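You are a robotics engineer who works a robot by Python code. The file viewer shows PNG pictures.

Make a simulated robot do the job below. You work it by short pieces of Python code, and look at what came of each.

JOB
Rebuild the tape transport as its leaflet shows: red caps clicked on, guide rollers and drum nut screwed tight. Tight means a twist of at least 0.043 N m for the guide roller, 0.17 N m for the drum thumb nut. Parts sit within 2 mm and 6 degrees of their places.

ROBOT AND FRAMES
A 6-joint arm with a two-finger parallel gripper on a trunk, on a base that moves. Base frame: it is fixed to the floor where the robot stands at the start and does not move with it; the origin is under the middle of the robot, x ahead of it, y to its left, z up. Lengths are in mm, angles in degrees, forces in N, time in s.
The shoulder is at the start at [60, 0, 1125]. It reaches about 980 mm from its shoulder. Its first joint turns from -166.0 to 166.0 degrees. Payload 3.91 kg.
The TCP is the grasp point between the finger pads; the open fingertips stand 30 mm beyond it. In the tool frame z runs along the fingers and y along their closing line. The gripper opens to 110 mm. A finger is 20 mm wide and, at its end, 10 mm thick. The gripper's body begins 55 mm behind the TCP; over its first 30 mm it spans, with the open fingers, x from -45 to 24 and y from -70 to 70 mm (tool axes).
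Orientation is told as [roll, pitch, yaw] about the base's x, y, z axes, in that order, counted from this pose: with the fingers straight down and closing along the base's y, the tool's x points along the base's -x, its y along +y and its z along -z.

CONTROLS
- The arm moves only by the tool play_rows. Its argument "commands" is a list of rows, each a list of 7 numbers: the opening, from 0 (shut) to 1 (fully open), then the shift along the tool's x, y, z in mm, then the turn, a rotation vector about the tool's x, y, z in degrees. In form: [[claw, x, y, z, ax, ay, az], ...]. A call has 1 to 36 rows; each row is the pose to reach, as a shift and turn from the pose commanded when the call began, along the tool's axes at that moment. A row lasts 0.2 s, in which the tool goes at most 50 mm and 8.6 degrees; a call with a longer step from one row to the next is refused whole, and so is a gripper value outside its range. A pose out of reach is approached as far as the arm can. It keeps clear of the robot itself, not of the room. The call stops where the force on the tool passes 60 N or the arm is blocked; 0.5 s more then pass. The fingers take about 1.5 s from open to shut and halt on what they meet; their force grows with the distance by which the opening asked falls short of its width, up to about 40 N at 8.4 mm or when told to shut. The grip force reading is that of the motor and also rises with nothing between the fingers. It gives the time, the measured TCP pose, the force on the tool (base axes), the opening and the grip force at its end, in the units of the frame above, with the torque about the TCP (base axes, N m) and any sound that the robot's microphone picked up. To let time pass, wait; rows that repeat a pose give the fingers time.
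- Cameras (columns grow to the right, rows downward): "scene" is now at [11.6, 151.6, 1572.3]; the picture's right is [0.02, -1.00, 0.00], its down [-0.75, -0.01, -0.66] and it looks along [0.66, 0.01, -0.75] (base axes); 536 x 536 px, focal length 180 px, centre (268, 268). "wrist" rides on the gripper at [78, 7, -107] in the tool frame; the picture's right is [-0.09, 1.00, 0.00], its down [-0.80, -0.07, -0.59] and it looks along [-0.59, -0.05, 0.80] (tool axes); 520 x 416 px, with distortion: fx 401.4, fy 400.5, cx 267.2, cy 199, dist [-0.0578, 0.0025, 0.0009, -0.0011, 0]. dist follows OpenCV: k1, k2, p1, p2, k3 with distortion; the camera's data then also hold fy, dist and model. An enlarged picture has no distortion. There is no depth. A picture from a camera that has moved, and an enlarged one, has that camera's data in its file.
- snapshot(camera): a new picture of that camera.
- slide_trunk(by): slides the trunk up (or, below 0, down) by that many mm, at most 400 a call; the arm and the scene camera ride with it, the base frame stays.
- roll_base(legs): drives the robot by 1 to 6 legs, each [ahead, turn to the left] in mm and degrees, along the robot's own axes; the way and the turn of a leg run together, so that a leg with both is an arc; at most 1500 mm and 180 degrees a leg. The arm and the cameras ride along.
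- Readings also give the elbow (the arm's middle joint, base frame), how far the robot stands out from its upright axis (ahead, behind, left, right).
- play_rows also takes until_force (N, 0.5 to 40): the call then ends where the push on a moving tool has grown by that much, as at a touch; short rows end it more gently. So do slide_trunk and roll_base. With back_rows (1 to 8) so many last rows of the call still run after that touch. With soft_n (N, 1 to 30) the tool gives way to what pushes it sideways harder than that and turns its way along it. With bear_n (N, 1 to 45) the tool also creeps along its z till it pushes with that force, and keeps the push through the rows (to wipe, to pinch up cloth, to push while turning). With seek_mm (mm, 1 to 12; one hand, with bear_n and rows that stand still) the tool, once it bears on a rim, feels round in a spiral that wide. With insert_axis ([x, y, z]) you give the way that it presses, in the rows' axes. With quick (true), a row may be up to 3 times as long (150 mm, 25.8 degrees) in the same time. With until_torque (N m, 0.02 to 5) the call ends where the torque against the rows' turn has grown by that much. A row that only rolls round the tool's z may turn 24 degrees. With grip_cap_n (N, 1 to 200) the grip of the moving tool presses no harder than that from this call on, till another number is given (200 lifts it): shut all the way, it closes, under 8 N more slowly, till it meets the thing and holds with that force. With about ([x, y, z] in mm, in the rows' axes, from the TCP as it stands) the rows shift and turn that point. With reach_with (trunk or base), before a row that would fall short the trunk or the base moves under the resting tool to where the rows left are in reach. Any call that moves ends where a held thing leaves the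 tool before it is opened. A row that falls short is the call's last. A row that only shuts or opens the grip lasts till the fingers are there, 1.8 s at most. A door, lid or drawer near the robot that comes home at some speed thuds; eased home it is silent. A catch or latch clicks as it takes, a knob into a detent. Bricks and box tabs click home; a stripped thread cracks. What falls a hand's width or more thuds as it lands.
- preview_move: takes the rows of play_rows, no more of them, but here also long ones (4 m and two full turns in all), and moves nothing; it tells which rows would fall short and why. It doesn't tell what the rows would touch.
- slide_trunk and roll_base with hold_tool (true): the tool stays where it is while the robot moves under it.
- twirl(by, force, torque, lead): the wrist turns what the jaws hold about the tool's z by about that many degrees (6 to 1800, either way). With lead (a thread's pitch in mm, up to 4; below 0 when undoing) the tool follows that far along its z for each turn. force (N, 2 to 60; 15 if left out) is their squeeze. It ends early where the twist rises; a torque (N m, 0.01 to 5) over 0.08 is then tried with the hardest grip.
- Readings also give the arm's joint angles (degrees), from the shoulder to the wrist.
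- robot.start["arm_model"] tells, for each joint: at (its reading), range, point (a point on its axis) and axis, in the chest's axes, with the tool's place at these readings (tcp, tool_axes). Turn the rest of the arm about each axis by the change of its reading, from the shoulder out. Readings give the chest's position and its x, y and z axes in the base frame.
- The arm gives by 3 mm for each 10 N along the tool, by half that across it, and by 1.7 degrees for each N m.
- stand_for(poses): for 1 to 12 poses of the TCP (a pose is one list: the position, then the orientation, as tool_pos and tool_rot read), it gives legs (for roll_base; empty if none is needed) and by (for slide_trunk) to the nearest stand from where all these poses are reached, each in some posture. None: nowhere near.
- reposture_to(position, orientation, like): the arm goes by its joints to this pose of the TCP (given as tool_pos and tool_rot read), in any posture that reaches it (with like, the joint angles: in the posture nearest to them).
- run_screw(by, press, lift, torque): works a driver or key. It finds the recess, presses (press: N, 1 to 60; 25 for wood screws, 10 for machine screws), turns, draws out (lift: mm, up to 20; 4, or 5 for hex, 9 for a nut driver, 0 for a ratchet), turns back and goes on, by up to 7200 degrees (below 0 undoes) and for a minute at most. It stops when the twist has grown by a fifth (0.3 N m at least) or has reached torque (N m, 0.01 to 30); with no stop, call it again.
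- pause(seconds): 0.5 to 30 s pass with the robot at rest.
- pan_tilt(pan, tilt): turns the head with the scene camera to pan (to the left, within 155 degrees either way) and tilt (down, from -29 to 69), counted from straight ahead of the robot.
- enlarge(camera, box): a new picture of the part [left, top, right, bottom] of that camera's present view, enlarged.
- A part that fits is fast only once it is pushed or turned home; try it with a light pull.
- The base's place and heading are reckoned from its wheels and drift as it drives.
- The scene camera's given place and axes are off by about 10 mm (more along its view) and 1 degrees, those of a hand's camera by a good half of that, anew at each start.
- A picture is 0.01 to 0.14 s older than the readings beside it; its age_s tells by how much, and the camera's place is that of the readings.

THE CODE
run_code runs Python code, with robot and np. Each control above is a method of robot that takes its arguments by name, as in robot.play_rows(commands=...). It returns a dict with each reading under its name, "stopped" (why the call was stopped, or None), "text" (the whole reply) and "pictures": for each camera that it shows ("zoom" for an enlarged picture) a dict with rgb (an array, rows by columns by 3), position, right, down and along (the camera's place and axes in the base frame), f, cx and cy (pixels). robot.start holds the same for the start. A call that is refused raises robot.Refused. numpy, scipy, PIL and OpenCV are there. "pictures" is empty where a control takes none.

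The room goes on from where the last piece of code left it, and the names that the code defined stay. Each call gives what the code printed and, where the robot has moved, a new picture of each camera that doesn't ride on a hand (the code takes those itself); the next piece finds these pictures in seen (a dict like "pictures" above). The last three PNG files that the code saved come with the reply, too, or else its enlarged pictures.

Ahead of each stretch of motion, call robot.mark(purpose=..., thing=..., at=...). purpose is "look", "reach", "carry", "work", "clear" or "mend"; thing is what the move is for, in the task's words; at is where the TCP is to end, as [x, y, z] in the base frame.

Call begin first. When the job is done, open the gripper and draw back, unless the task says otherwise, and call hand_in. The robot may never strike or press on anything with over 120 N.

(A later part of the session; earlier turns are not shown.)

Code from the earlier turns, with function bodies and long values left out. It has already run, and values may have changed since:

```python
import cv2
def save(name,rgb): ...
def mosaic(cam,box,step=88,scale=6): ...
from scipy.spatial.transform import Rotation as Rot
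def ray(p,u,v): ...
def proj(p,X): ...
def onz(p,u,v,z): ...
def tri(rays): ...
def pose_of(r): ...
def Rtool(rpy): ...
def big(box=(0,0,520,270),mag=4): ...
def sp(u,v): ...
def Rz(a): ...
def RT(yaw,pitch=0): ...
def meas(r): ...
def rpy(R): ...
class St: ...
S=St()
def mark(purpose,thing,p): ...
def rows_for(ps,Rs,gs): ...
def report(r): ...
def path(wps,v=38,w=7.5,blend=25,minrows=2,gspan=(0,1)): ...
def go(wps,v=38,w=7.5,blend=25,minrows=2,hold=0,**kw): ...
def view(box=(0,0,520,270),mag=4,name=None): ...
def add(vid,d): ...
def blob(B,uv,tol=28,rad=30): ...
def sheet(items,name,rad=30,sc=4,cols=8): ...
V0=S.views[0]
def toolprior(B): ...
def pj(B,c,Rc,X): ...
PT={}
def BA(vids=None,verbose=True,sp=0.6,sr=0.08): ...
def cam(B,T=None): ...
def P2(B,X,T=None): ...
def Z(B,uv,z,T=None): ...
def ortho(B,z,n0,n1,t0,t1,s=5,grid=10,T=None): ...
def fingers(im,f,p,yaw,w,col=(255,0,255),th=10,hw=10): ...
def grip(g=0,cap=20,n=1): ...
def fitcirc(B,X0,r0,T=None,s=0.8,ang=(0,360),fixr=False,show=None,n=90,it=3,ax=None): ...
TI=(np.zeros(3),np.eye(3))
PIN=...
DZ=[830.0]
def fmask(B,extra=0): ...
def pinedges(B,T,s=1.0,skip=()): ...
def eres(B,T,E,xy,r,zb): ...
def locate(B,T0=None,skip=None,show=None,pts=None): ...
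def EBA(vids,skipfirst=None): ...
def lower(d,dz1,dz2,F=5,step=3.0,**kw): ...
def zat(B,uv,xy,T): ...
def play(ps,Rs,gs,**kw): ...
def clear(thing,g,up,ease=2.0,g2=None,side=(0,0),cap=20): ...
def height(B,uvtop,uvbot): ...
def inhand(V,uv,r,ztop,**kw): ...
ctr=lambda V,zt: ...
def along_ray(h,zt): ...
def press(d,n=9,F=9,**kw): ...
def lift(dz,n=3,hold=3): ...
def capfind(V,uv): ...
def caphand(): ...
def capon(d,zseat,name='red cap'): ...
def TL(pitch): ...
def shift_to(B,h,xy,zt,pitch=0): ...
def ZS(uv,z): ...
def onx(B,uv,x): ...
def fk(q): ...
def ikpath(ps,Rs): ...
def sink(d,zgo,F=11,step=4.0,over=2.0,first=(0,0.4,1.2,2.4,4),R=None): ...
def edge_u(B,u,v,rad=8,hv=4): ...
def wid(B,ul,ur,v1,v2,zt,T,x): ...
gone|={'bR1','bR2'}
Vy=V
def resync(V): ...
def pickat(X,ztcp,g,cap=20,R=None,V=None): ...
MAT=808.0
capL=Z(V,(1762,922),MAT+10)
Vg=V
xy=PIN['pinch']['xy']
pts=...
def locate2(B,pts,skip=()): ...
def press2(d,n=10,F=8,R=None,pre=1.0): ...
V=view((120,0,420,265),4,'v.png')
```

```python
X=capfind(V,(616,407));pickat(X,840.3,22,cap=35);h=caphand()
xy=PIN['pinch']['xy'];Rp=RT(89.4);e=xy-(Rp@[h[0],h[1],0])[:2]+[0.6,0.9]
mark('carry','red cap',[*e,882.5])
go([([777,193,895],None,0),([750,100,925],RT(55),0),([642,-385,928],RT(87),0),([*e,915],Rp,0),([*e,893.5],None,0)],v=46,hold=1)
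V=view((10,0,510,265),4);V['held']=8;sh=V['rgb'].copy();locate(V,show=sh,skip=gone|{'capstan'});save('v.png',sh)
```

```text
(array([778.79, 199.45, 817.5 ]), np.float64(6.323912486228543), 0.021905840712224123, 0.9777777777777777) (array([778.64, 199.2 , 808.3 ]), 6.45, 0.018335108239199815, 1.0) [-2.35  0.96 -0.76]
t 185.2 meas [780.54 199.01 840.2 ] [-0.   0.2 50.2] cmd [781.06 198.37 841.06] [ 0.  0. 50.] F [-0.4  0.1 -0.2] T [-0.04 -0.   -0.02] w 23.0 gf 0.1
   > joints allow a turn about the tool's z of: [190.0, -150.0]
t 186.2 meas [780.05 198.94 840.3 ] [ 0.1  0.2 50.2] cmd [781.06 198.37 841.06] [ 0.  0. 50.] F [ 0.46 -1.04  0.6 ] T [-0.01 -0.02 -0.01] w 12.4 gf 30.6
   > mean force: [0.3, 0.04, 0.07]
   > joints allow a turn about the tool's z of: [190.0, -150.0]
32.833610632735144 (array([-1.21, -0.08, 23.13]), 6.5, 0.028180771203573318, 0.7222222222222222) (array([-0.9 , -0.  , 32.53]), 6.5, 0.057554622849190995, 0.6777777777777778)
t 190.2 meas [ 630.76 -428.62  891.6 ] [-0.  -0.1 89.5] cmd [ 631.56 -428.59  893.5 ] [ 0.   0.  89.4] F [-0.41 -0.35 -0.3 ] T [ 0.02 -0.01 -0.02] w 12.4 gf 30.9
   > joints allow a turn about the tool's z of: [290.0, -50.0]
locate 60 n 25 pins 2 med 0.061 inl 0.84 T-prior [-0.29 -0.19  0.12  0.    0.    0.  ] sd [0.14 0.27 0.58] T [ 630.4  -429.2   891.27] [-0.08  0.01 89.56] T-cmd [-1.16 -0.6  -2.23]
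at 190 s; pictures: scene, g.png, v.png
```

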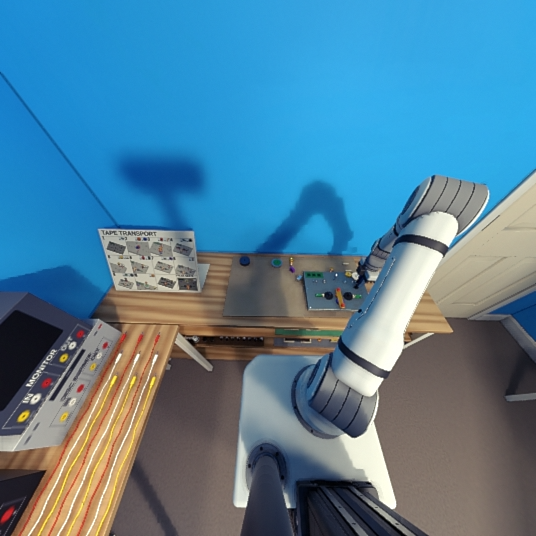

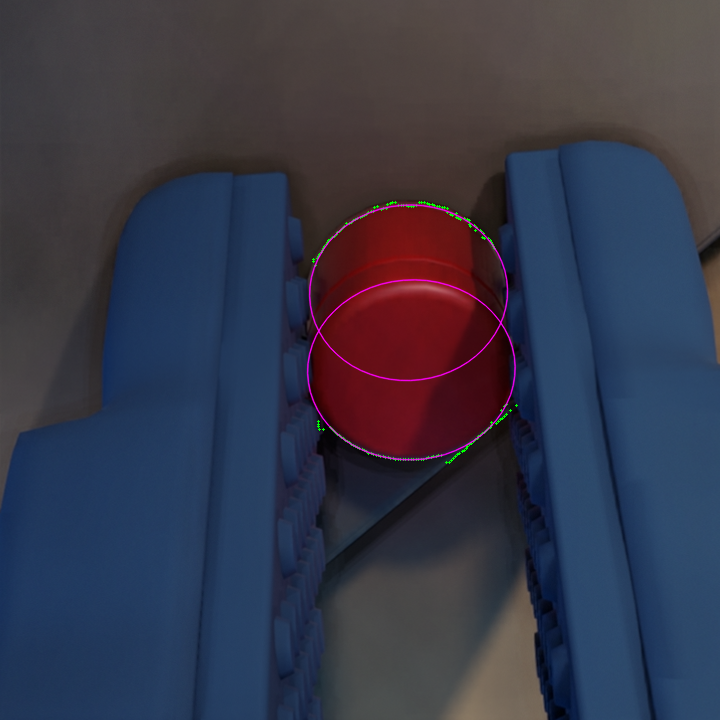

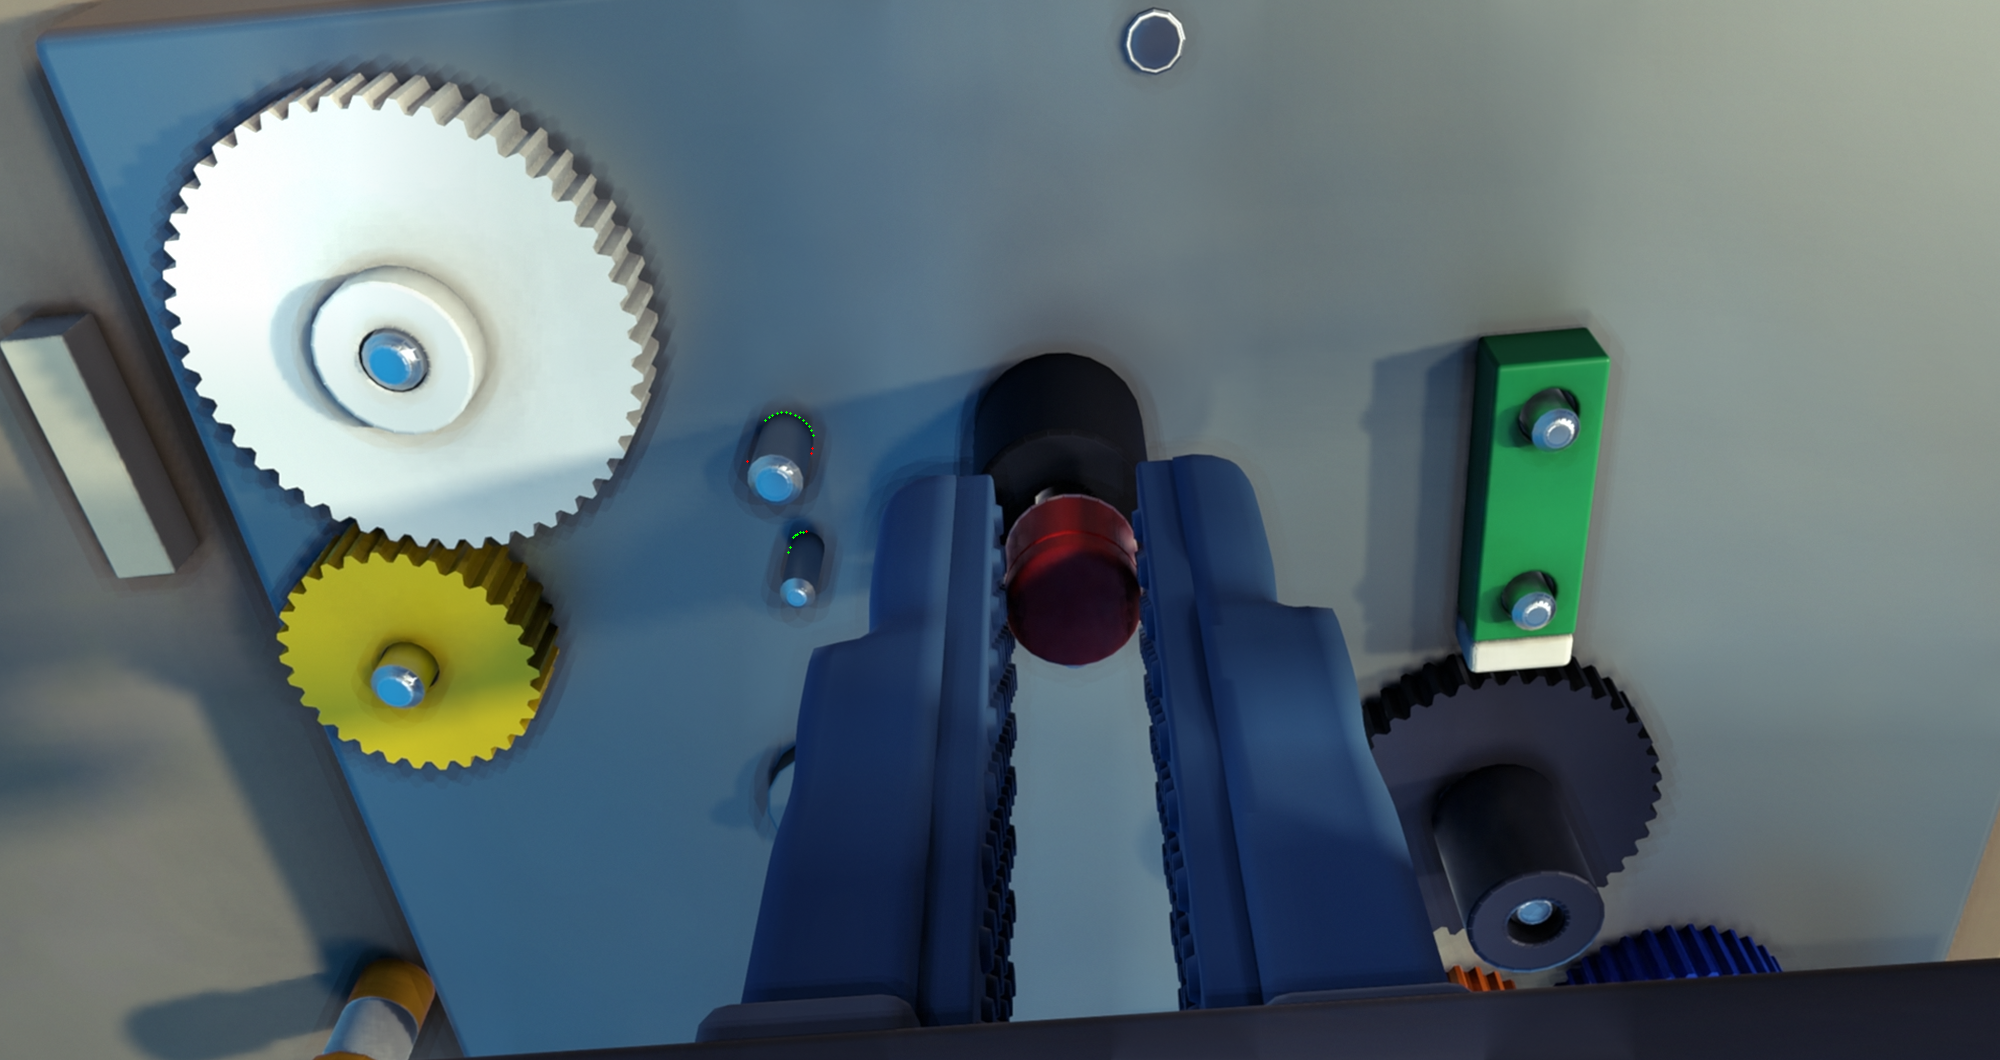

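```python
locate2(V,dict(hRb=(772,484),hRs=(795,596),yel=(394,691),white=(388,363),scrR=(1154,41),bR2=(1558,433),bR1=(1535,614),reelR=(1534,912)),{'capstan'})
d=shift_to(V,[-0.8,-.08],xy,32.4);print(d)
def capon(d,zseat,name='red cap'):
    r=press2(d,5,F=8,pre=0.3);z=meas(r)[0][2]
    if z>zseat+3.5: print('not down');return False
    mark('work',name,[S.p[0],S.p[1],zseat]);r=press((0,0),5,F=22)
    if 'heard' not in r['text']: print('no click');return False
    r=lift(r['wrist_force'][2]/2.7+1.0,3,3);print(r['mean force']);return True
if np.linalg.norm(d)<1.6:
    ok=capon(d,882.3)
    V=view((10,0,510,265),4);V['held']=8;locate(V,skip=gone|{'capstan'});save('v.png',V['rgb'][300:750,800:1350])
```

```text
locate 60 n 26 pins 2 med 0.058 inl 0.88 T-prior [-0.33 -0.35  0.31 -0.   -0.01  0.07] sd [0.07 0.08 0.13] T [ 630.36 -429.36  891.46] [-0.09  0.01 89.63] T-cmd [-1.2  -0.76 -2.04]
[[1.3, -0.4], [0.9, 1.0], [-0.4, -0.9], [0.1, 0.7], [-2.3, -2.7], [-0.4, 1.0], [0.8, 0.9], [-0.1, -1.0]]
[0.51 0.13]
t 190.8 meas [ 631.33 -429.26  891.1 ] [-0.  -0.2 89.5] cmd [ 632.07 -428.47  893.2 ] [ 0.   0.  89.4] F [-0.85  0.11  0.8 ] T [-0.   -0.02  0.  ] w 12.4 gf 30.6
   > joints allow a turn about the tool's z of: [290.0, -50.0]
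t 191.9 meas [ 630.75 -429.29  883.1 ] [-0.  -0.2 89.5] cmd [ 632.07 -428.47  883.1 ] [ 0.   0.  89.4] F [-0.29 -0.75  5.4 ] T [ 0.01  0.   -0.02] w 12.4 gf 30.3
   > mean force: [-0.75, -0.2, 1.41]
   > joints allow a turn about the tool's z of: [290.0, -50.0]
t 193.1 meas [ 630.95 -428.49  881.5 ] [-0.  -0.1 89.5] cmd [ 632.07 -428.47  881.5 ] [ 0.   0.  89.4] F [-4.24  2.04 21.7 ] T [ 0.08  0.16 -0.02] w 12.4 gf 30.5
   > mean force: [-3.98, -0.87, 17.58]
   > joints allow a turn about the tool's z of: [290.0, -50.0]
   > heard: snap
t 194.4 meas [ 631.04 -428.54  881.5 ] [ 0.1 -0.2 89.5] cmd [ 632.07 -428.47  890.54] [ 0.   0.  89.4] F [-2.68  0.07  1.  ] T [-0.01  0.09 -0.02] w 12.4 gf 30.4
   > mean force: [-2.43, -1.3, 0.82]
   > joints allow a turn about the tool's z of: [290.0, -50.0]
[-2.43, -1.3, 0.82]
locate 61 n 16 pins 1 med 0.059 inl 0.88 T-prior [-0.01 -0.48 -0.25 -0.    0.   -0.  ] sd [0.17 0.29 0.63] T [ 630.92 -428.93  881.9 ] [ 0.06 -0.08 89.55] T-cmd [-1.16 -0.46 -8.63]
at 194 s; pictures: scene, v.png
```

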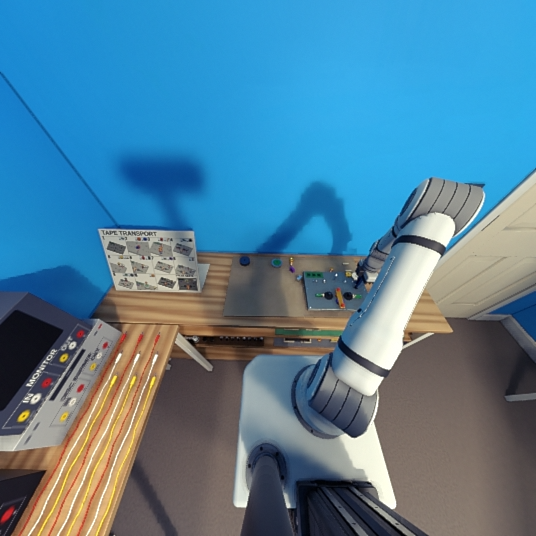

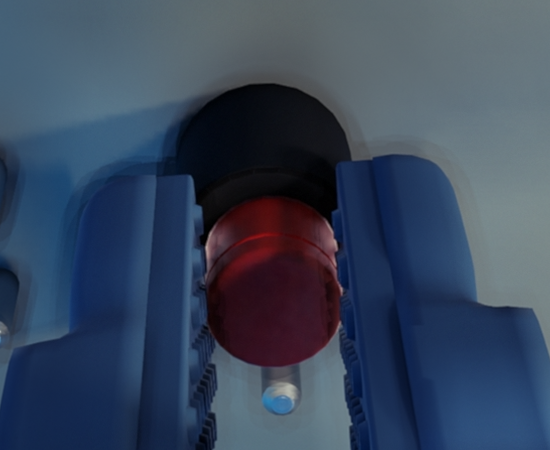

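```python
r=lift(1.7,1,3);fz=r['mean force'][2];print(fz)
if fz<-1.2:
    clear('red cap',20,36,ease=0)
    X=np.array([747.5,-123.3]);mark('reach','purple head',[*X,848])
    go([([650,-375,930],RT(84),22),([738,-145,925],RT(38),22),([*X,900],RT(36),22)],v=42,hold=1)
    V=view((60,0,460,265),4,'v.png');Vh=V
```

```text
t 195.3 meas [ 631.04 -428.54  881.5 ] [ 0.3 -0.1 89.5] cmd [ 632.07 -428.47  892.24] [ 0.   0.  89.4] F [-2.62 -0.87 -4.  ] T [-0.01  0.11 -0.01] w 12.4 gf 30.3
   > mean force: [-2.25, -1.65, -3.51]
   > joints allow a turn about the tool's z of: [290.0, -50.0]
-3.51
t 197.1 meas [ 631.59 -427.93  919.1 ] [ 0.3 -0.1 89.5] cmd [ 632.07 -428.47  928.24] [ 0.   0.  89.4] F [-0.14 -0.26  0.1 ] T [-0.01  0.   -0.03] w 20.1 gf 0.2
   > joints allow a turn about the tool's z of: [290.0, -50.0]
t 199.9 meas [ 745.35 -122.51  901.  ] [ 0.3 -0.2 36.2] cmd [ 747.5 -123.3  900. ] [ 0.  0. 36.] F [ 0.04 -0.14  0.8 ] T [-0.02  0.    0.  ] w 22.0 gf 0.0
   > joints allow a turn about the tool's z of: [200.0, -130.0]
at 200 s; pictures: scene, v.png
```

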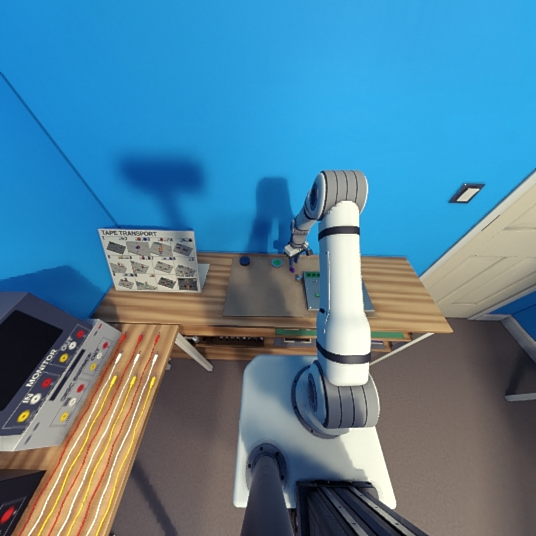

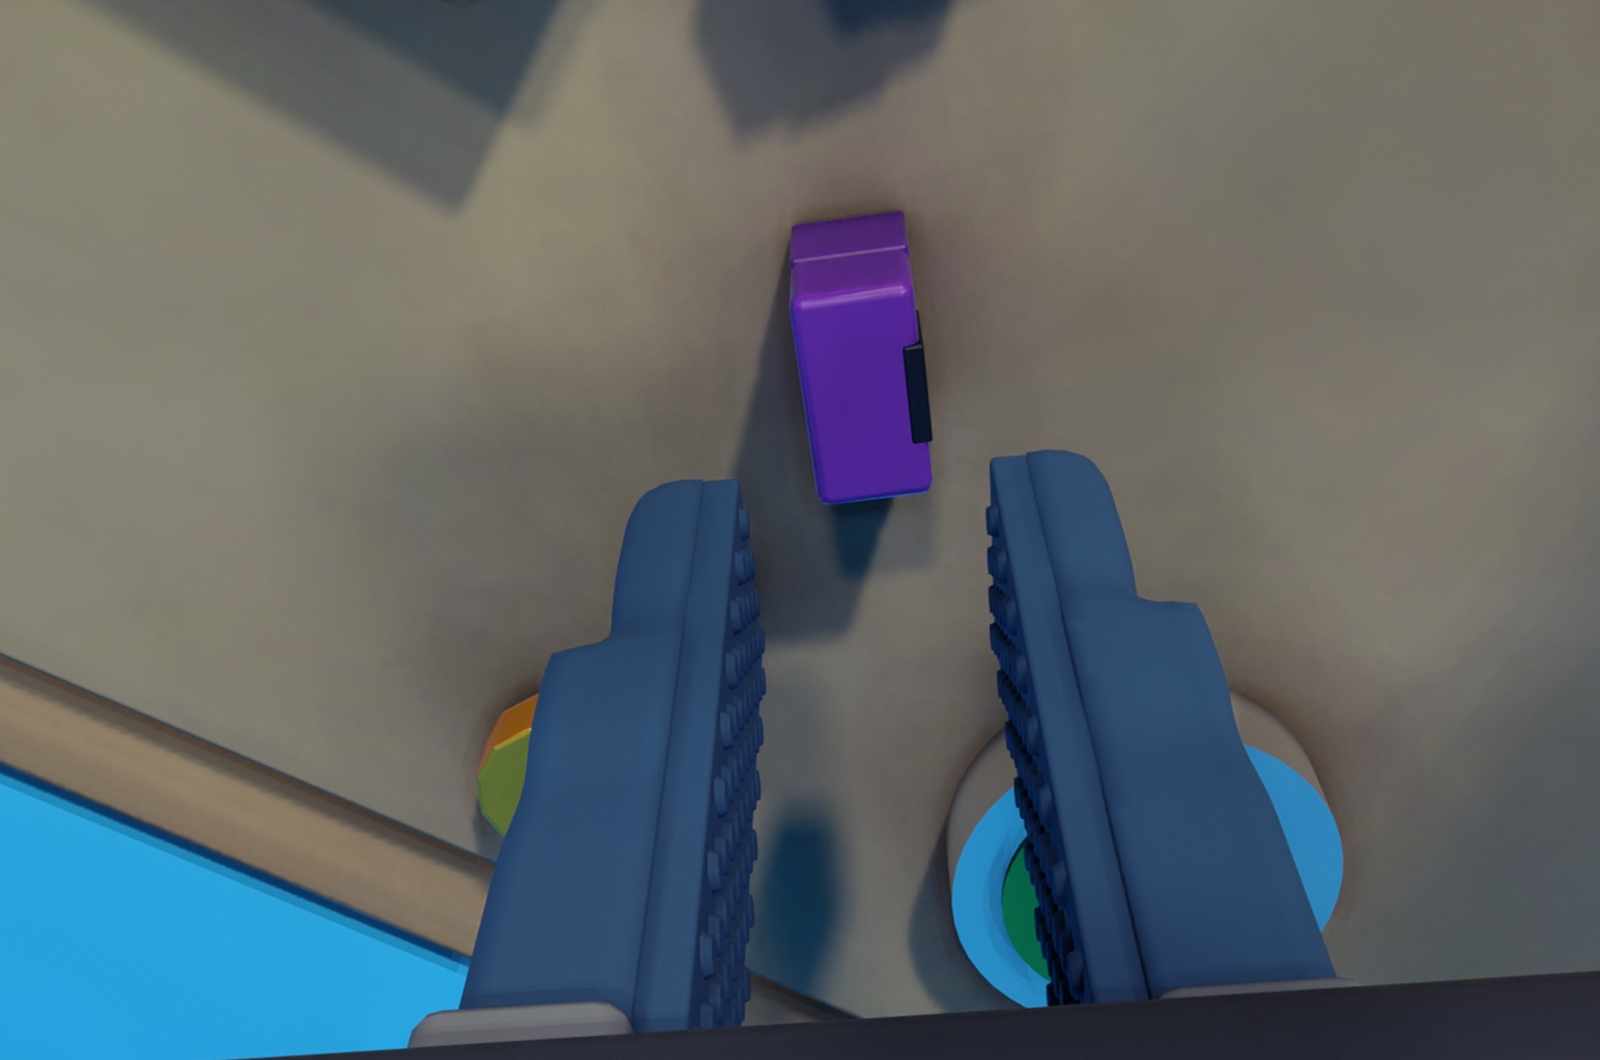

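```python
print(toolprior(V)[0]-S.p,rpy(toolprior(V)[1]))
b1,b2=Z(V,(791,226),MAT),Z(V,(904,210.5),MAT);print(b1,b2,np.linalg.norm(b1-b2))
print('seam',height(V,(848,256),(847,218)),'top',height(V,(852,294),(847,218)))
for hh in(22,23,24):
    q=np.array([Z(V,uv,MAT+hh) for uv in[(790,301),(912,286),(932,490),(820,504)]]);print(hh,q[:,:2].round(1).tolist(),np.linalg.norm(q[0]-q[1]),np.linalg.norm(q[1]-q[2]),np.linalg.norm(q[0]-q[3]),q.mean(0),np.degrees(np.arctan2(*(q[3]+q[2]-q[0]-q[1])[1::-1])))
Vz=view((230,40,330,140),6);save('v.png',cv2.resize(Vz['rgb'],None,fx=1.5,fy=1.5,interpolation=cv2.INTER_CUBIC))
```

```text
[-1.55  0.84  0.49] [ 0.2  -0.15 36.19]
[ 739.93 -135.75  808.  ] [ 731.18 -124.82  808.  ] 14.006730004944528
seam 13.761618617915019 top 26.133479535963943
22 [[741.0, -135.0], [732.5, -124.1], [752.4, -108.3], [761.0, -119.1]] 13.82808125043209 25.378161625623466 25.54078568707641 [ 746.71 -121.61  830.  ] 38.45423607790547
23 [[740.7, -135.1], [732.2, -124.3], [752.0, -108.6], [760.6, -119.3]] 13.750418745830165 25.23563052833348 25.397341246012168 [ 746.35 -121.86  831.  ] 38.45423607790551
24 [[740.4, -135.3], [731.9, -124.6], [751.6, -109.0], [760.1, -119.6]] 13.672756241228205 25.093099431043584 25.253896804947892 [ 746.   -122.11  832.  ] 38.45423607790535
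at 200 s; pictures: v.png
```

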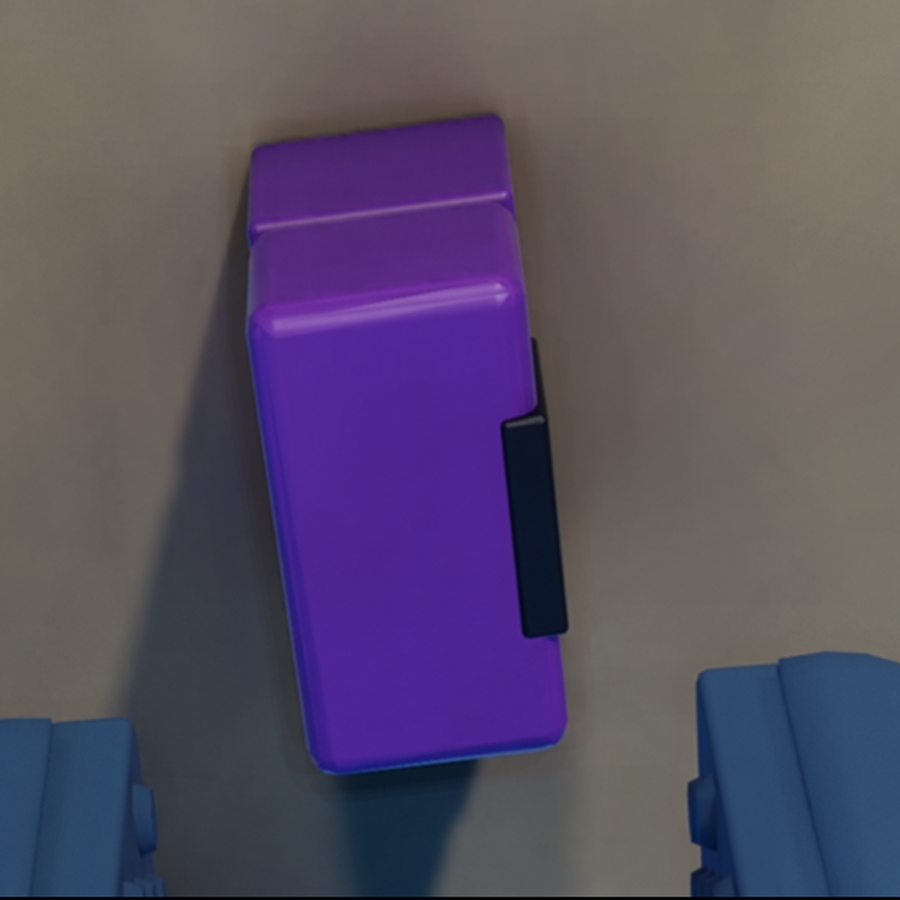

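```python
Vp=V
pickat([745.8,-122.2],849,23,cap=22,R=Rot.from_euler('xyz',[-.1,0,0],degrees=True).as_matrix()@RT(38.3))
V=view((200,60,340,220),6,'g.png');Vg=V
print(toolprior(V)[0][2]-MAT,S.p[2]-MAT)
```

```text
t 201.2 meas [ 745.49 -122.47  848.1 ] [ 0.1  0.  38.4] cmd [ 747.35 -123.04  848.51] [-0.08  0.06 38.3 ] F [-0.15 -0.71  0.1 ] T [-0.01  0.    0.02] w 22.0 gf 0.0
   > joints allow a turn about the tool's z of: [210.0, -130.0]
t 202.4 meas [ 745.85 -122.43  848.4 ] [ 0.2  0.1 38.5] cmd [ 747.35 -123.04  848.51] [-0.08  0.06 38.3 ] F [-0.54 -0.16  0.6 ] T [0.   0.02 0.  ] w 13.8 gf 19.4
   > mean force: [-0.1, -0.09, 0.08]
   > joints allow a turn about the tool's z of: [210.0, -130.0]
41.1296515843369 40.511491830731075
at 202 s; pictures: scene, g.png
```

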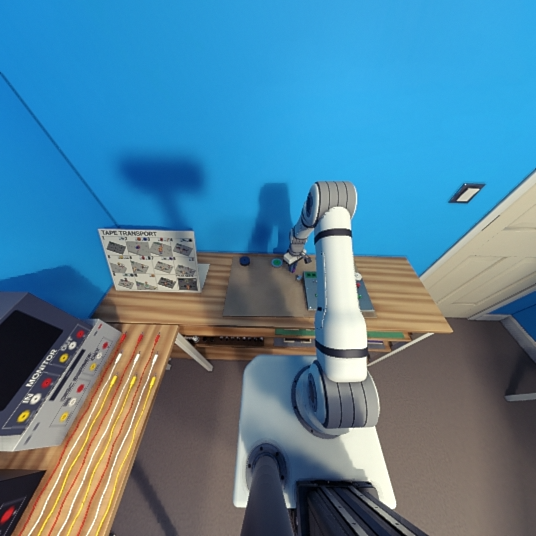

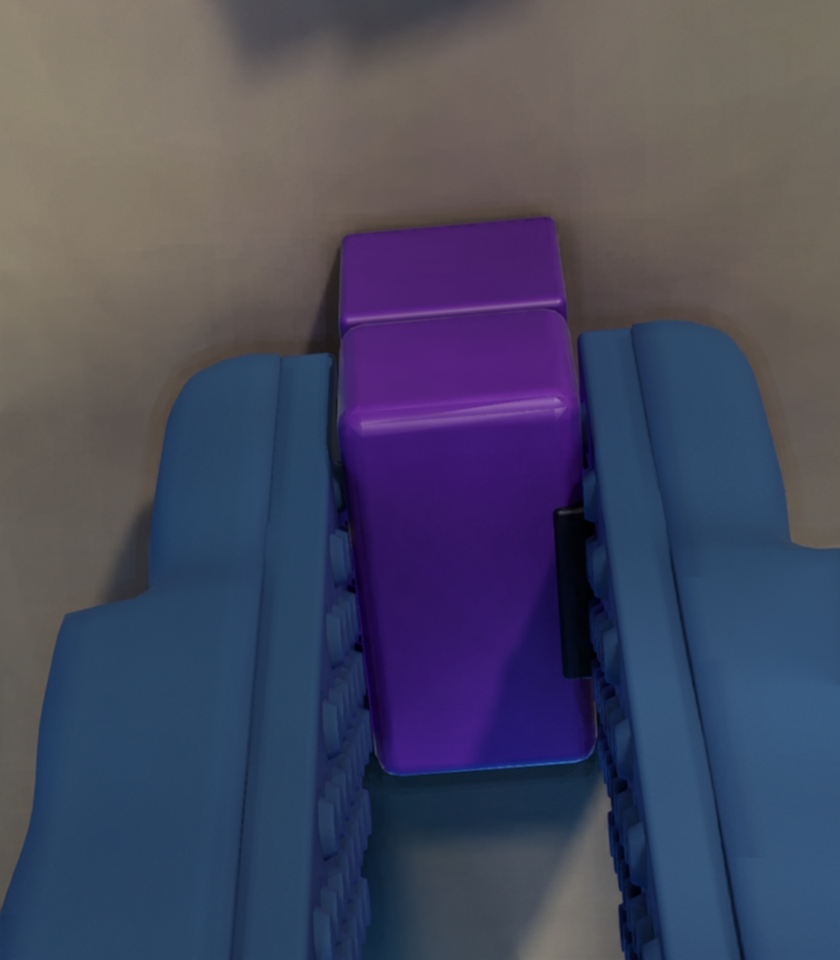

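```python
zm=41.0
q=[Z(V,uv,zm-.2,TI) for uv in[(341,233),(556,216)]]+[Z(V,(486,769),zm-23.5,TI)];print(q)
print(Z(Vp,(876,499),MAT+23.5),Z(Vp,(847,218),MAT+.2),np.linalg.norm((Z(Vp,(876,499),MAT+23.5)-Z(Vp,(847,218),MAT+.2))[:2]))
h=np.array([((q[0][0]+q[1][0])/2+q[2][0])/2,(q[0][1]+q[1][1])/2,zm]);print(h)
xy=(PIN['hLb']['xy']+PIN['hLs']['xy'])/2;Rp=RT(89.3);e=xy-(Rp@[h[0],h[1],0])[:2]+[1.2,0]
mark('carry','purple head',[*e,871])
go([([745,-125,895],None,0),([715,-165,918],RT(55),0),([668,-220,914],RT(87),0),([*e,905],Rp,0),([*e,886.5],None,0)],hold=1)
V=view((10,0,510,265),4);V['held']=16;sh=V['rgb'].copy();locate(V,show=sh,skip=gone|{'hLb','hLs'});save('v.png',sh)
```

```text
[array([12.99, -7.07, 40.8 ]), array([12.89,  6.93, 40.8 ]), array([-13.97,  -0.18,  17.5 ])]
[ 756.28 -113.98  831.5 ] [ 735.5  -130.38  808.2 ] 26.467739449822794
[-0.51 -0.07 41.  ]
t 205.1 meas [ 661.61 -229.25  886.6 ] [ 0.   0.1 89.3] cmd [ 662.43 -228.97  886.5 ] [ 0.   0.  89.3] F [-0.12  0.41  0.  ] T [-0.01  0.02 -0.03] w 13.8 gf 19.8
   > joints allow a turn about the tool's z of: [270.0, -70.0]
too few edges
at 205 s; pictures: scene, v.png
```

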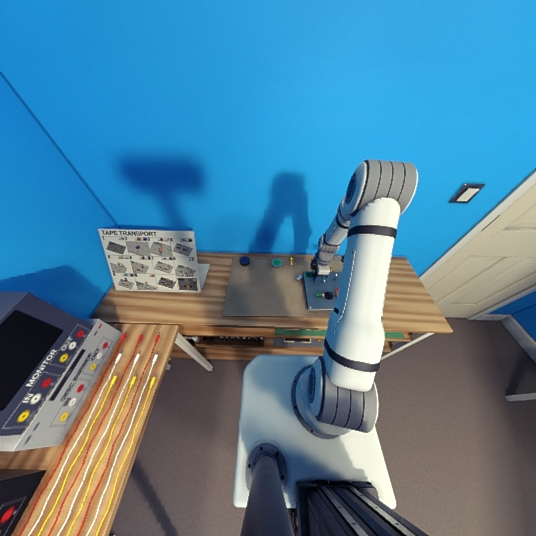

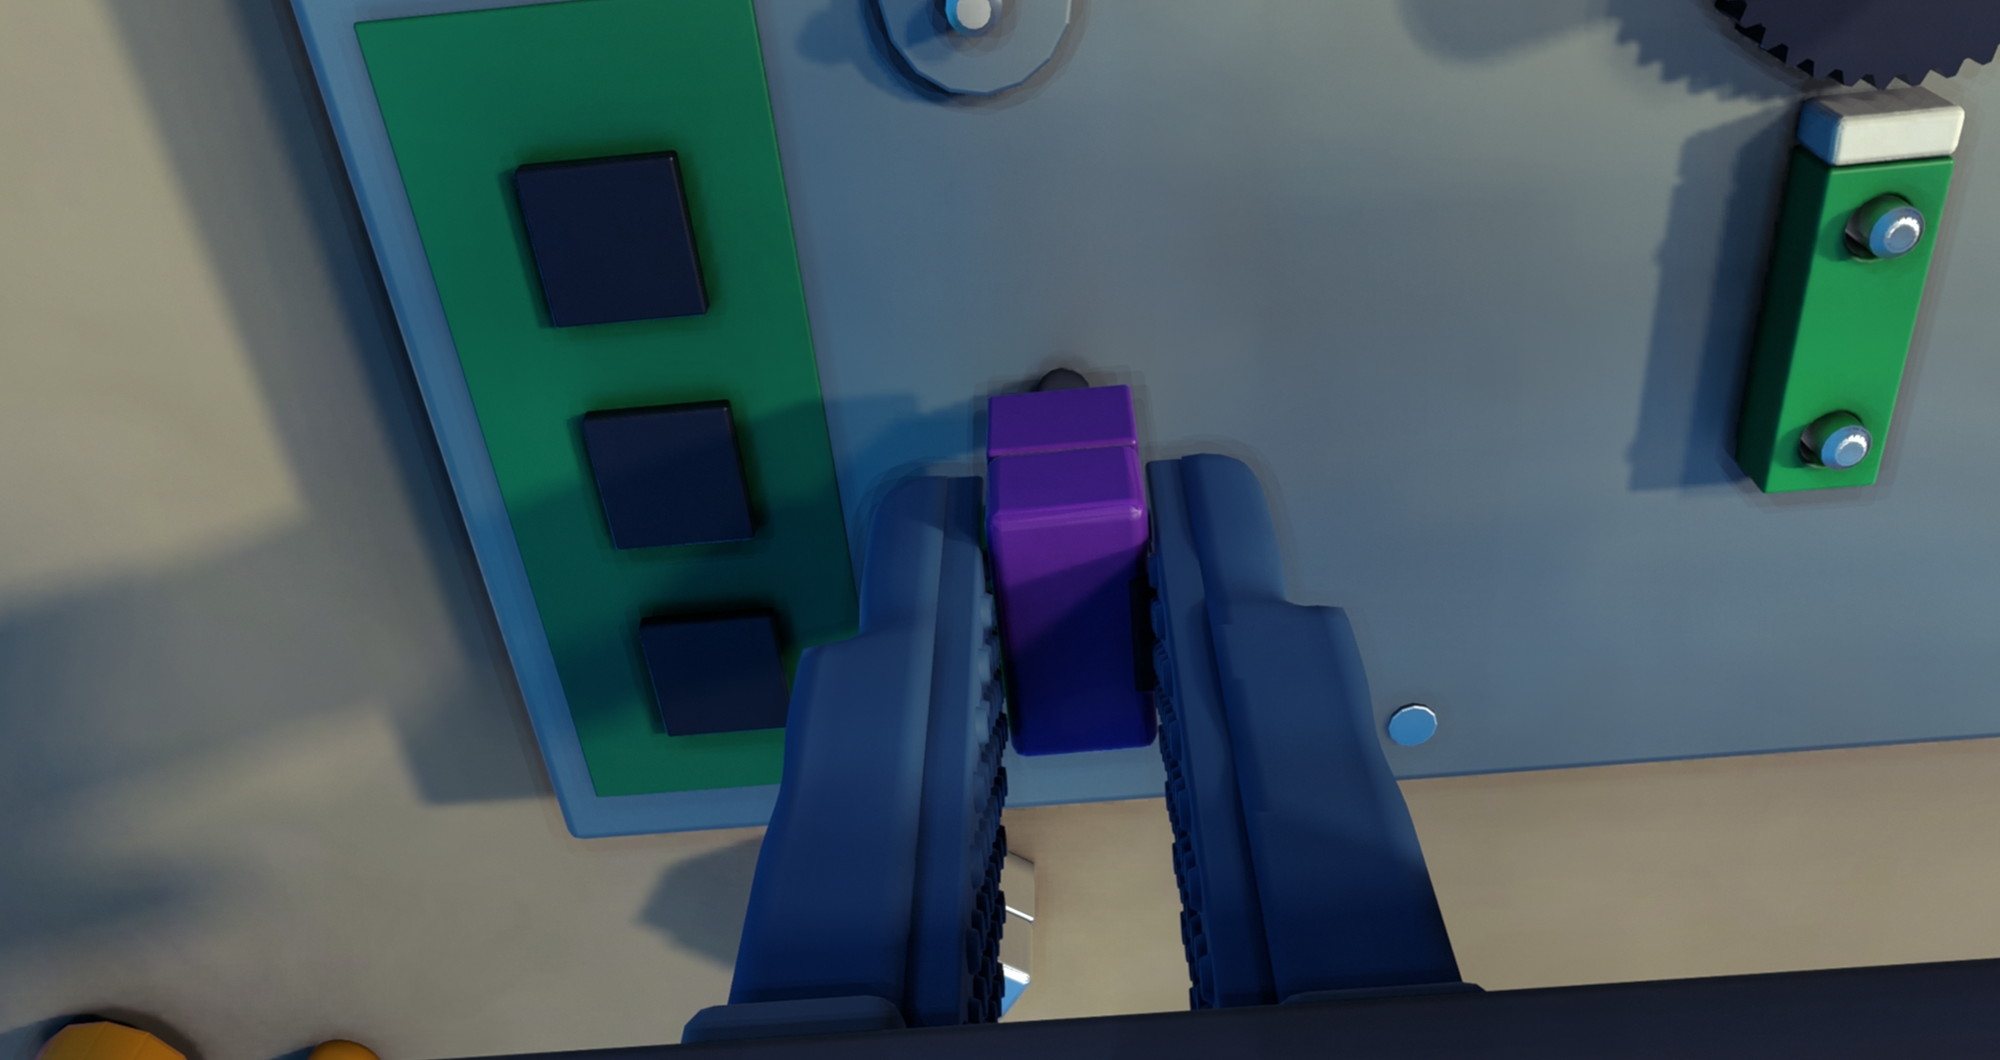

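```python
locate2(V,dict(gL=(973,12),bL1=(1902,235),bL2=(1850,450),scrL=(1412.5,725),pcb2=(355,24)),{'hLb','hLs'})
print(fitcirc(V,[*PIN['hLb']['xy'],DZ[0]],2.96,ang=(225,315),fixr=True,s=.7),PIN['hLb']['xy'])
h=np.array([0.0,-0.07,41.0]);print(shift_to(V,h,xy,41),Z(V,(1059,390),40.8,TI))
```

```text
numpy/_core/fromnumeric.py:3860: RuntimeWarning: Mean of empty slice.
  return _methods._mean(a, axis=axis, dtype=dtype,
numpy/_core/_methods.py:144: RuntimeWarning: invalid value encountered in scalar divide
  ret = ret.dtype.type(ret / rcount)
code25:53: RuntimeWarning: Mean of empty slice.
  print('locate',B['id'],'n',len(e),'pins',len({q[0] for q in e}),'med',np.median(np.abs(a)).round(3),'inl',(np.abs(a)<.12).mean().round(2),'T-prior',x,'sd',sd[:3],'T',T[0],rpy(T[1]),'T-cmd',T[0]-B['p'])
locate 65 n 0 pins 0 med nan inl nan T-prior [ 0.64 -0.71  0.09  0.01 -0.   -0.02] sd [0.08 0.08 0.14] T [ 661.37 -229.88  886.91] [-0.05  0.11 89.38] T-cmd [-1.06 -0.91  0.41]
[[0.4, -2.2], [-0.6, -0.1], [0.6, 0.9], [-1.0, 0.4], [0.2, 1.3]]
(array([ 661.37, -235.44,  829.81]), 2.96, 0.029571666928333684, 1.0) [ 661.24 -235.46]
[-0.17  1.51] [12.91 -0.06 40.8 ]
at 205 s; pictures: none, as the robot has not moved
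```

```python
press2((-0.1,1.5),9,pre=1.5)
gone|={'hLb','hLs'}
V=view((10,0,510,265),4,'v.png');Vq=V
```

```text
t 205.8 meas [ 660.54 -227.43  887.6 ] [ 0.   0.1 89.3] cmd [ 662.33 -227.47  885.  ] [ 0.   0.  89.3] F [ 0.24  0.44 -0.6 ] T [-0.01 -0.03  0.  ] w 13.8 gf 19.4
   > joints allow a turn about the tool's z of: [270.0, -70.0]
t 207.9 meas [ 661.08 -227.26  872.1 ] [ 0.   0.1 89.3] cmd [ 662.33 -227.47  872.1 ] [ 0.   0.  89.3] F [-1.61  0.18 11.2 ] T [0.03 0.11 0.03] w 13.8 gf 19.5
   > mean force: [-0.2, -0.74, 2.04]
   > joints allow a turn about the tool's z of: [270.0, -70.0]
at 208 s; pictures: scene, v.png
```

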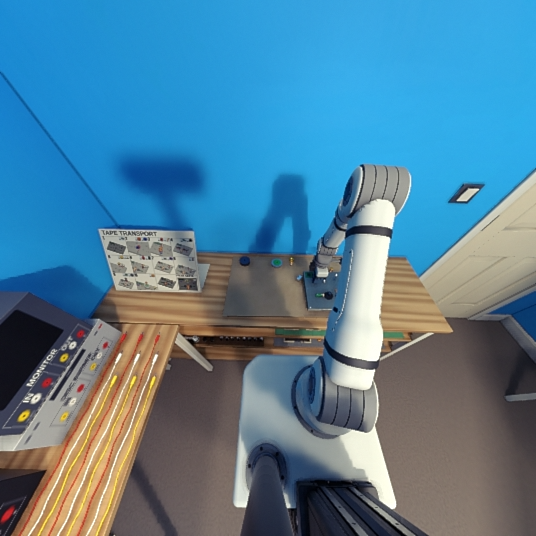

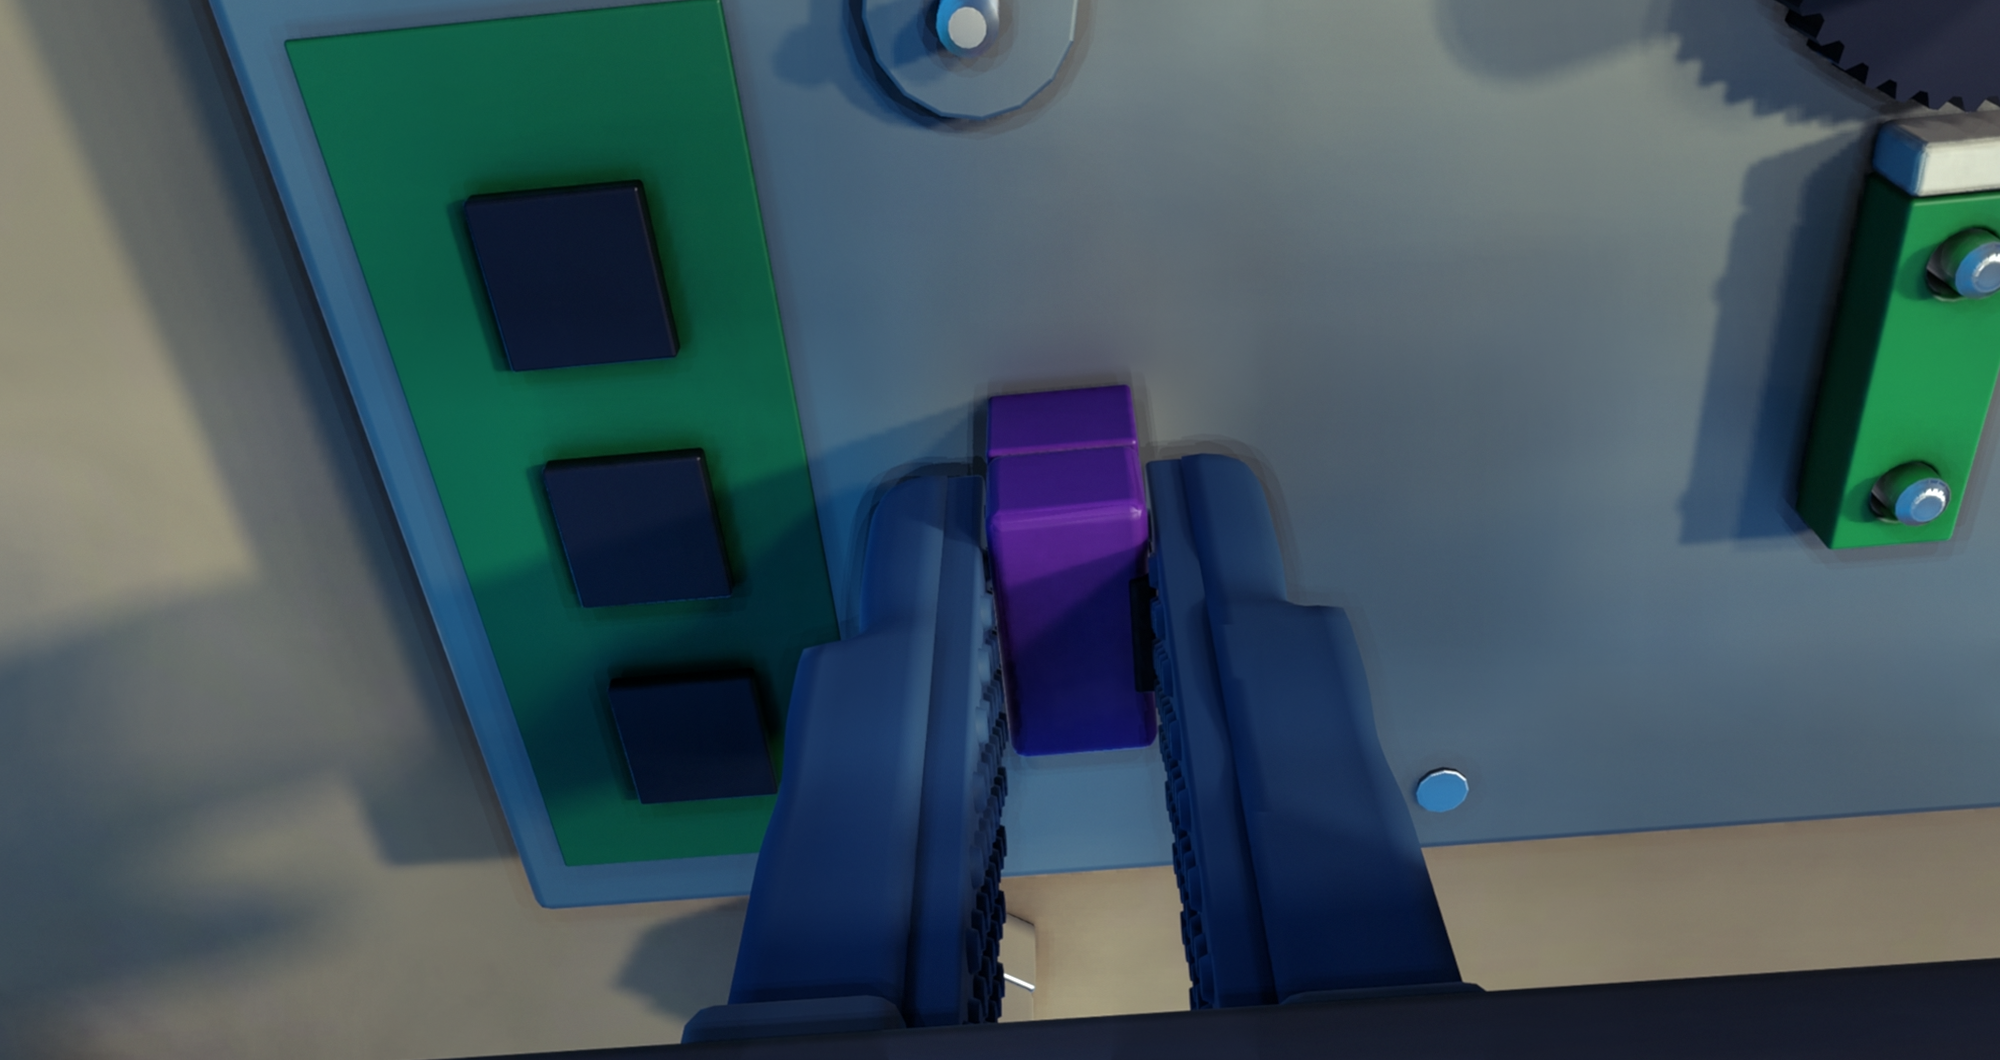

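```python
import warnings;warnings.simplefilter('ignore')
locate2(V,dict(gL=(966,27),bL1=(1987,271),bL2=(1927,503),scrL=(1442,790),pcb2=(286,42)))
print('bottom z',V['T'][0][2]-41,DZ[0])
b1,b2=Z(Vy,(528,564),MAT),Z(Vy,(614,607),MAT);dirn=np.array([-(b2-b1)[1],(b2-b1)[0]]);dirn*=np.sign(dirn[0])/np.linalg.norm(dirn);cg=(b1+b2)[:2]/2+13*dirn;yg=np.degrees(np.arctan2(dirn[1],dirn[0]));print(b1,b2,np.linalg.norm(b1-b2),cg,yg)
print([Z(V0,q,MAT+25.5).round(1).tolist() for q in[(1262,534),(1314,473),(1347,492),(1296,555)]])
if V['T'][0][2]-41<DZ[0]+1.5:
    clear('purple head',22,38,ease=3)
    mark('reach','silver head',[*cg,851])
    go([([672,-195,918],RT(30),22),([*cg,903],RT(yg),22)],hold=1)
    V=view((110,0,430,265),4,'v.png');Vh=V
```

```text
locate 66 n 0 pins 0 med nan inl nan T-prior [-0.13  0.43 -0.86 -0.01  0.02 -0.07] sd [0.07 0.06 0.12] T [ 661.5  -227.95  871.02] [-0.05  0.12 89.32] T-cmd [-0.83 -0.48 -1.08]
[[0.2, -1.0], [1.6, 0.3], [-1.1, 0.9], [-1.9, -0.8], [0.6, 0.6]]
bottom z 830.0196895336715 829.8063319787749
[ 672.33 -152.4   808.  ] [ 679.99 -141.41  808.  ] 13.39694460897387 [ 686.83 -154.34] -34.87899037830303
[[692.3, -165.9, 833.5], [673.6, -151.7, 833.5], [680.6, -141.6, 833.5], [700.3, -155.4, 833.5]]
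t 209.5 meas [ 660.84 -227.93  907.9 ] [ 0.1  0.1 89.3] cmd [ 662.33 -227.47  913.1 ] [ 0.   0.  89.3] F [-0.12  0.41 -0.2 ] T [ 0.    0.01 -0.02] w 21.8 gf 0.1
   > joints allow a turn about the tool's z of: [270.0, -70.0]
t 213.5 meas [ 686.18 -153.72  904.1 ] [  0.1   0.1 -34.7] cmd [ 686.83 -154.34  903.  ] [  0.     0.   -34.88] F [-0.47 -0.88  0.9 ] T [-0.02  0.02 -0.02] w 21.8 gf 0.0
   > joints allow a turn about the tool's z of: [140.0, -200.0]
at 214 s; pictures: scene, v.png
```

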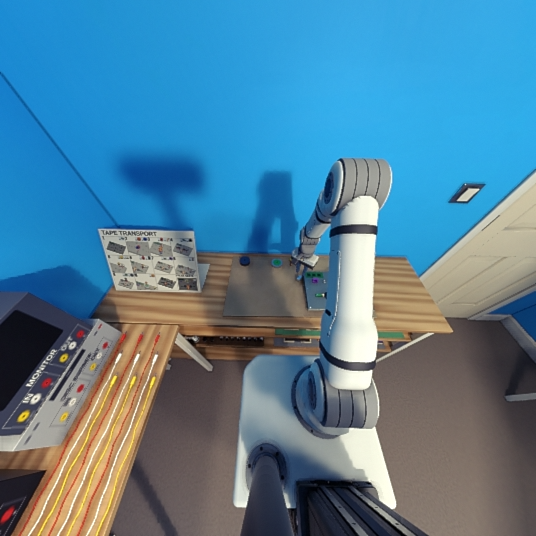

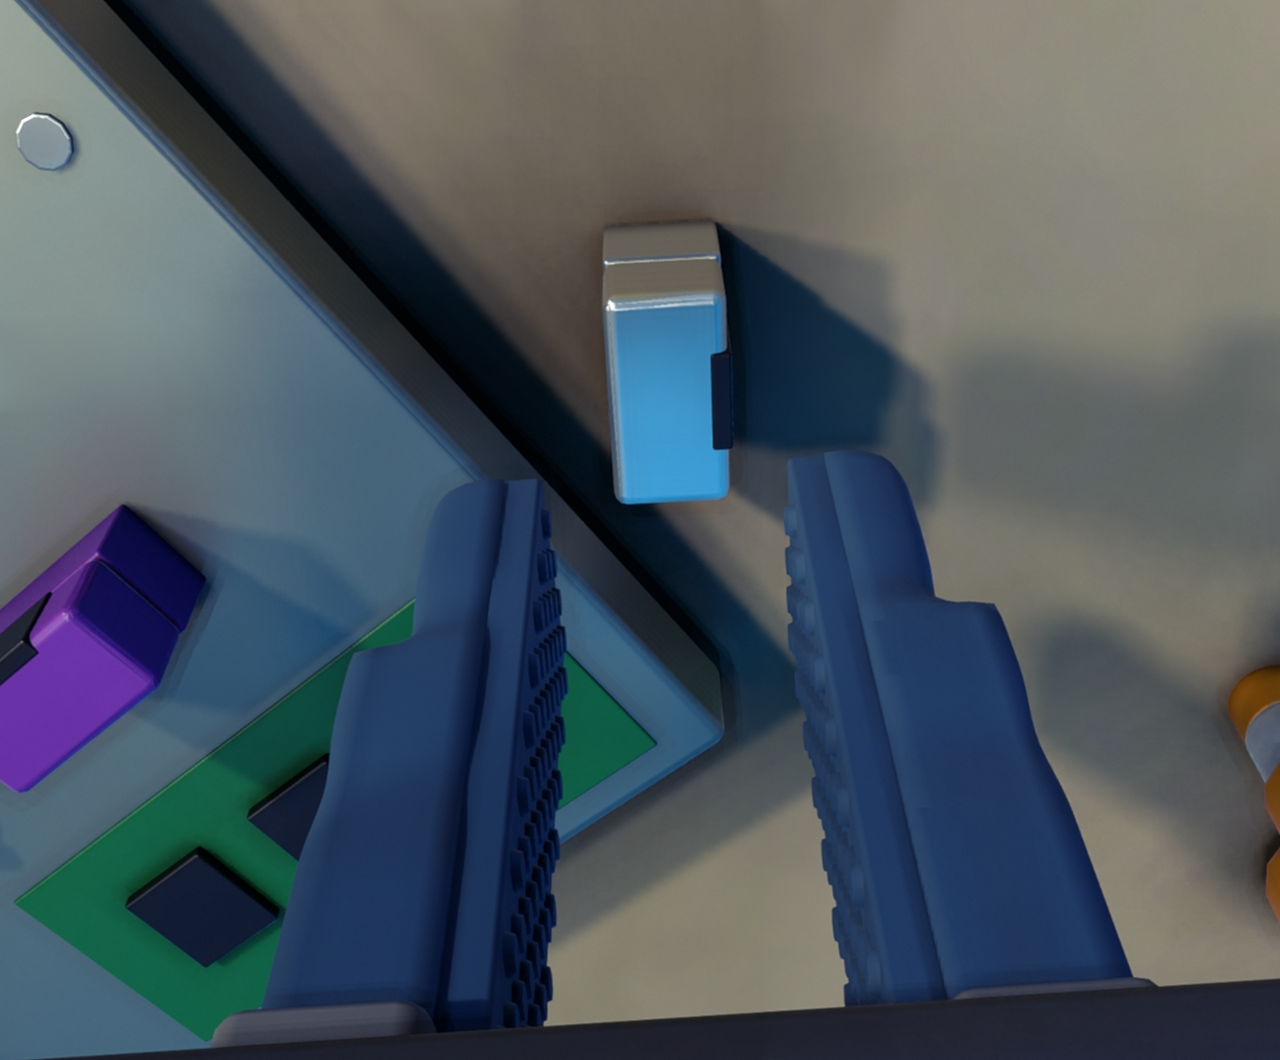

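```python
PT['pcb4']=Z(S.views[66],(566,865),PT['pcb2'][2]);print(PT['pcb4'])
locate2(V,dict(scrL=(45,141),pcb1=(16,902),pcb4=(656,743)))
b1,b2=Z(V,(603,227),MAT+.2),Z(V,(716,220),MAT+.2);q=np.array([Z(V,uv,MAT+25) for uv in[(603,300),(726,292),(729,498),(617,504)]])
yg=np.degrees(np.arctan2(*(q[3]+q[2]-q[0]-q[1])[1::-1]));dn=Rz(yg)[:,0];cg=(b1+b2)/2+12.9*dn;print(b1,b2,yg,cg,q.mean(0),np.linalg.norm(q[1]-q[2]))
print('deck foot',Z(V,(440,348),MAT),Z(V,(600,517),MAT),'top',Z(V,(400,400),829.8))
pg=cg-2.5*dn;print('finger corner',pg+Rz(yg)@[10,-19.5,0])
```

```text
[ 725.67 -187.16  830.08]
locate 67 n 0 pins 0 med nan inl nan T-prior [ 0.17  0.23 -0.61  0.    0.01 -0.02] sd [0.13 0.17 0.28] T [ 685.82 -153.89  903.36] [  0.05   0.12 -34.64] T-cmd [-1.    0.44  0.36]
[[0.5, 1.1], [-1.7, -0.7], [1.0, -0.9]]
[ 672.48 -152.06  808.2 ] [ 680.85 -140.67  808.2 ] -36.64217993854583 [ 687.02 -154.06  808.2 ] [ 687.14 -154.07  833.  ] 25.516663135677028
deck foot [ 670.8  -178.63  808.  ] [ 702.93 -178.44  808.  ] top [ 667.43 -179.3   829.8 ]
finger corner [ 681.4  -174.19  808.2 ]
at 214 s; pictures: none, as the robot has not moved
```

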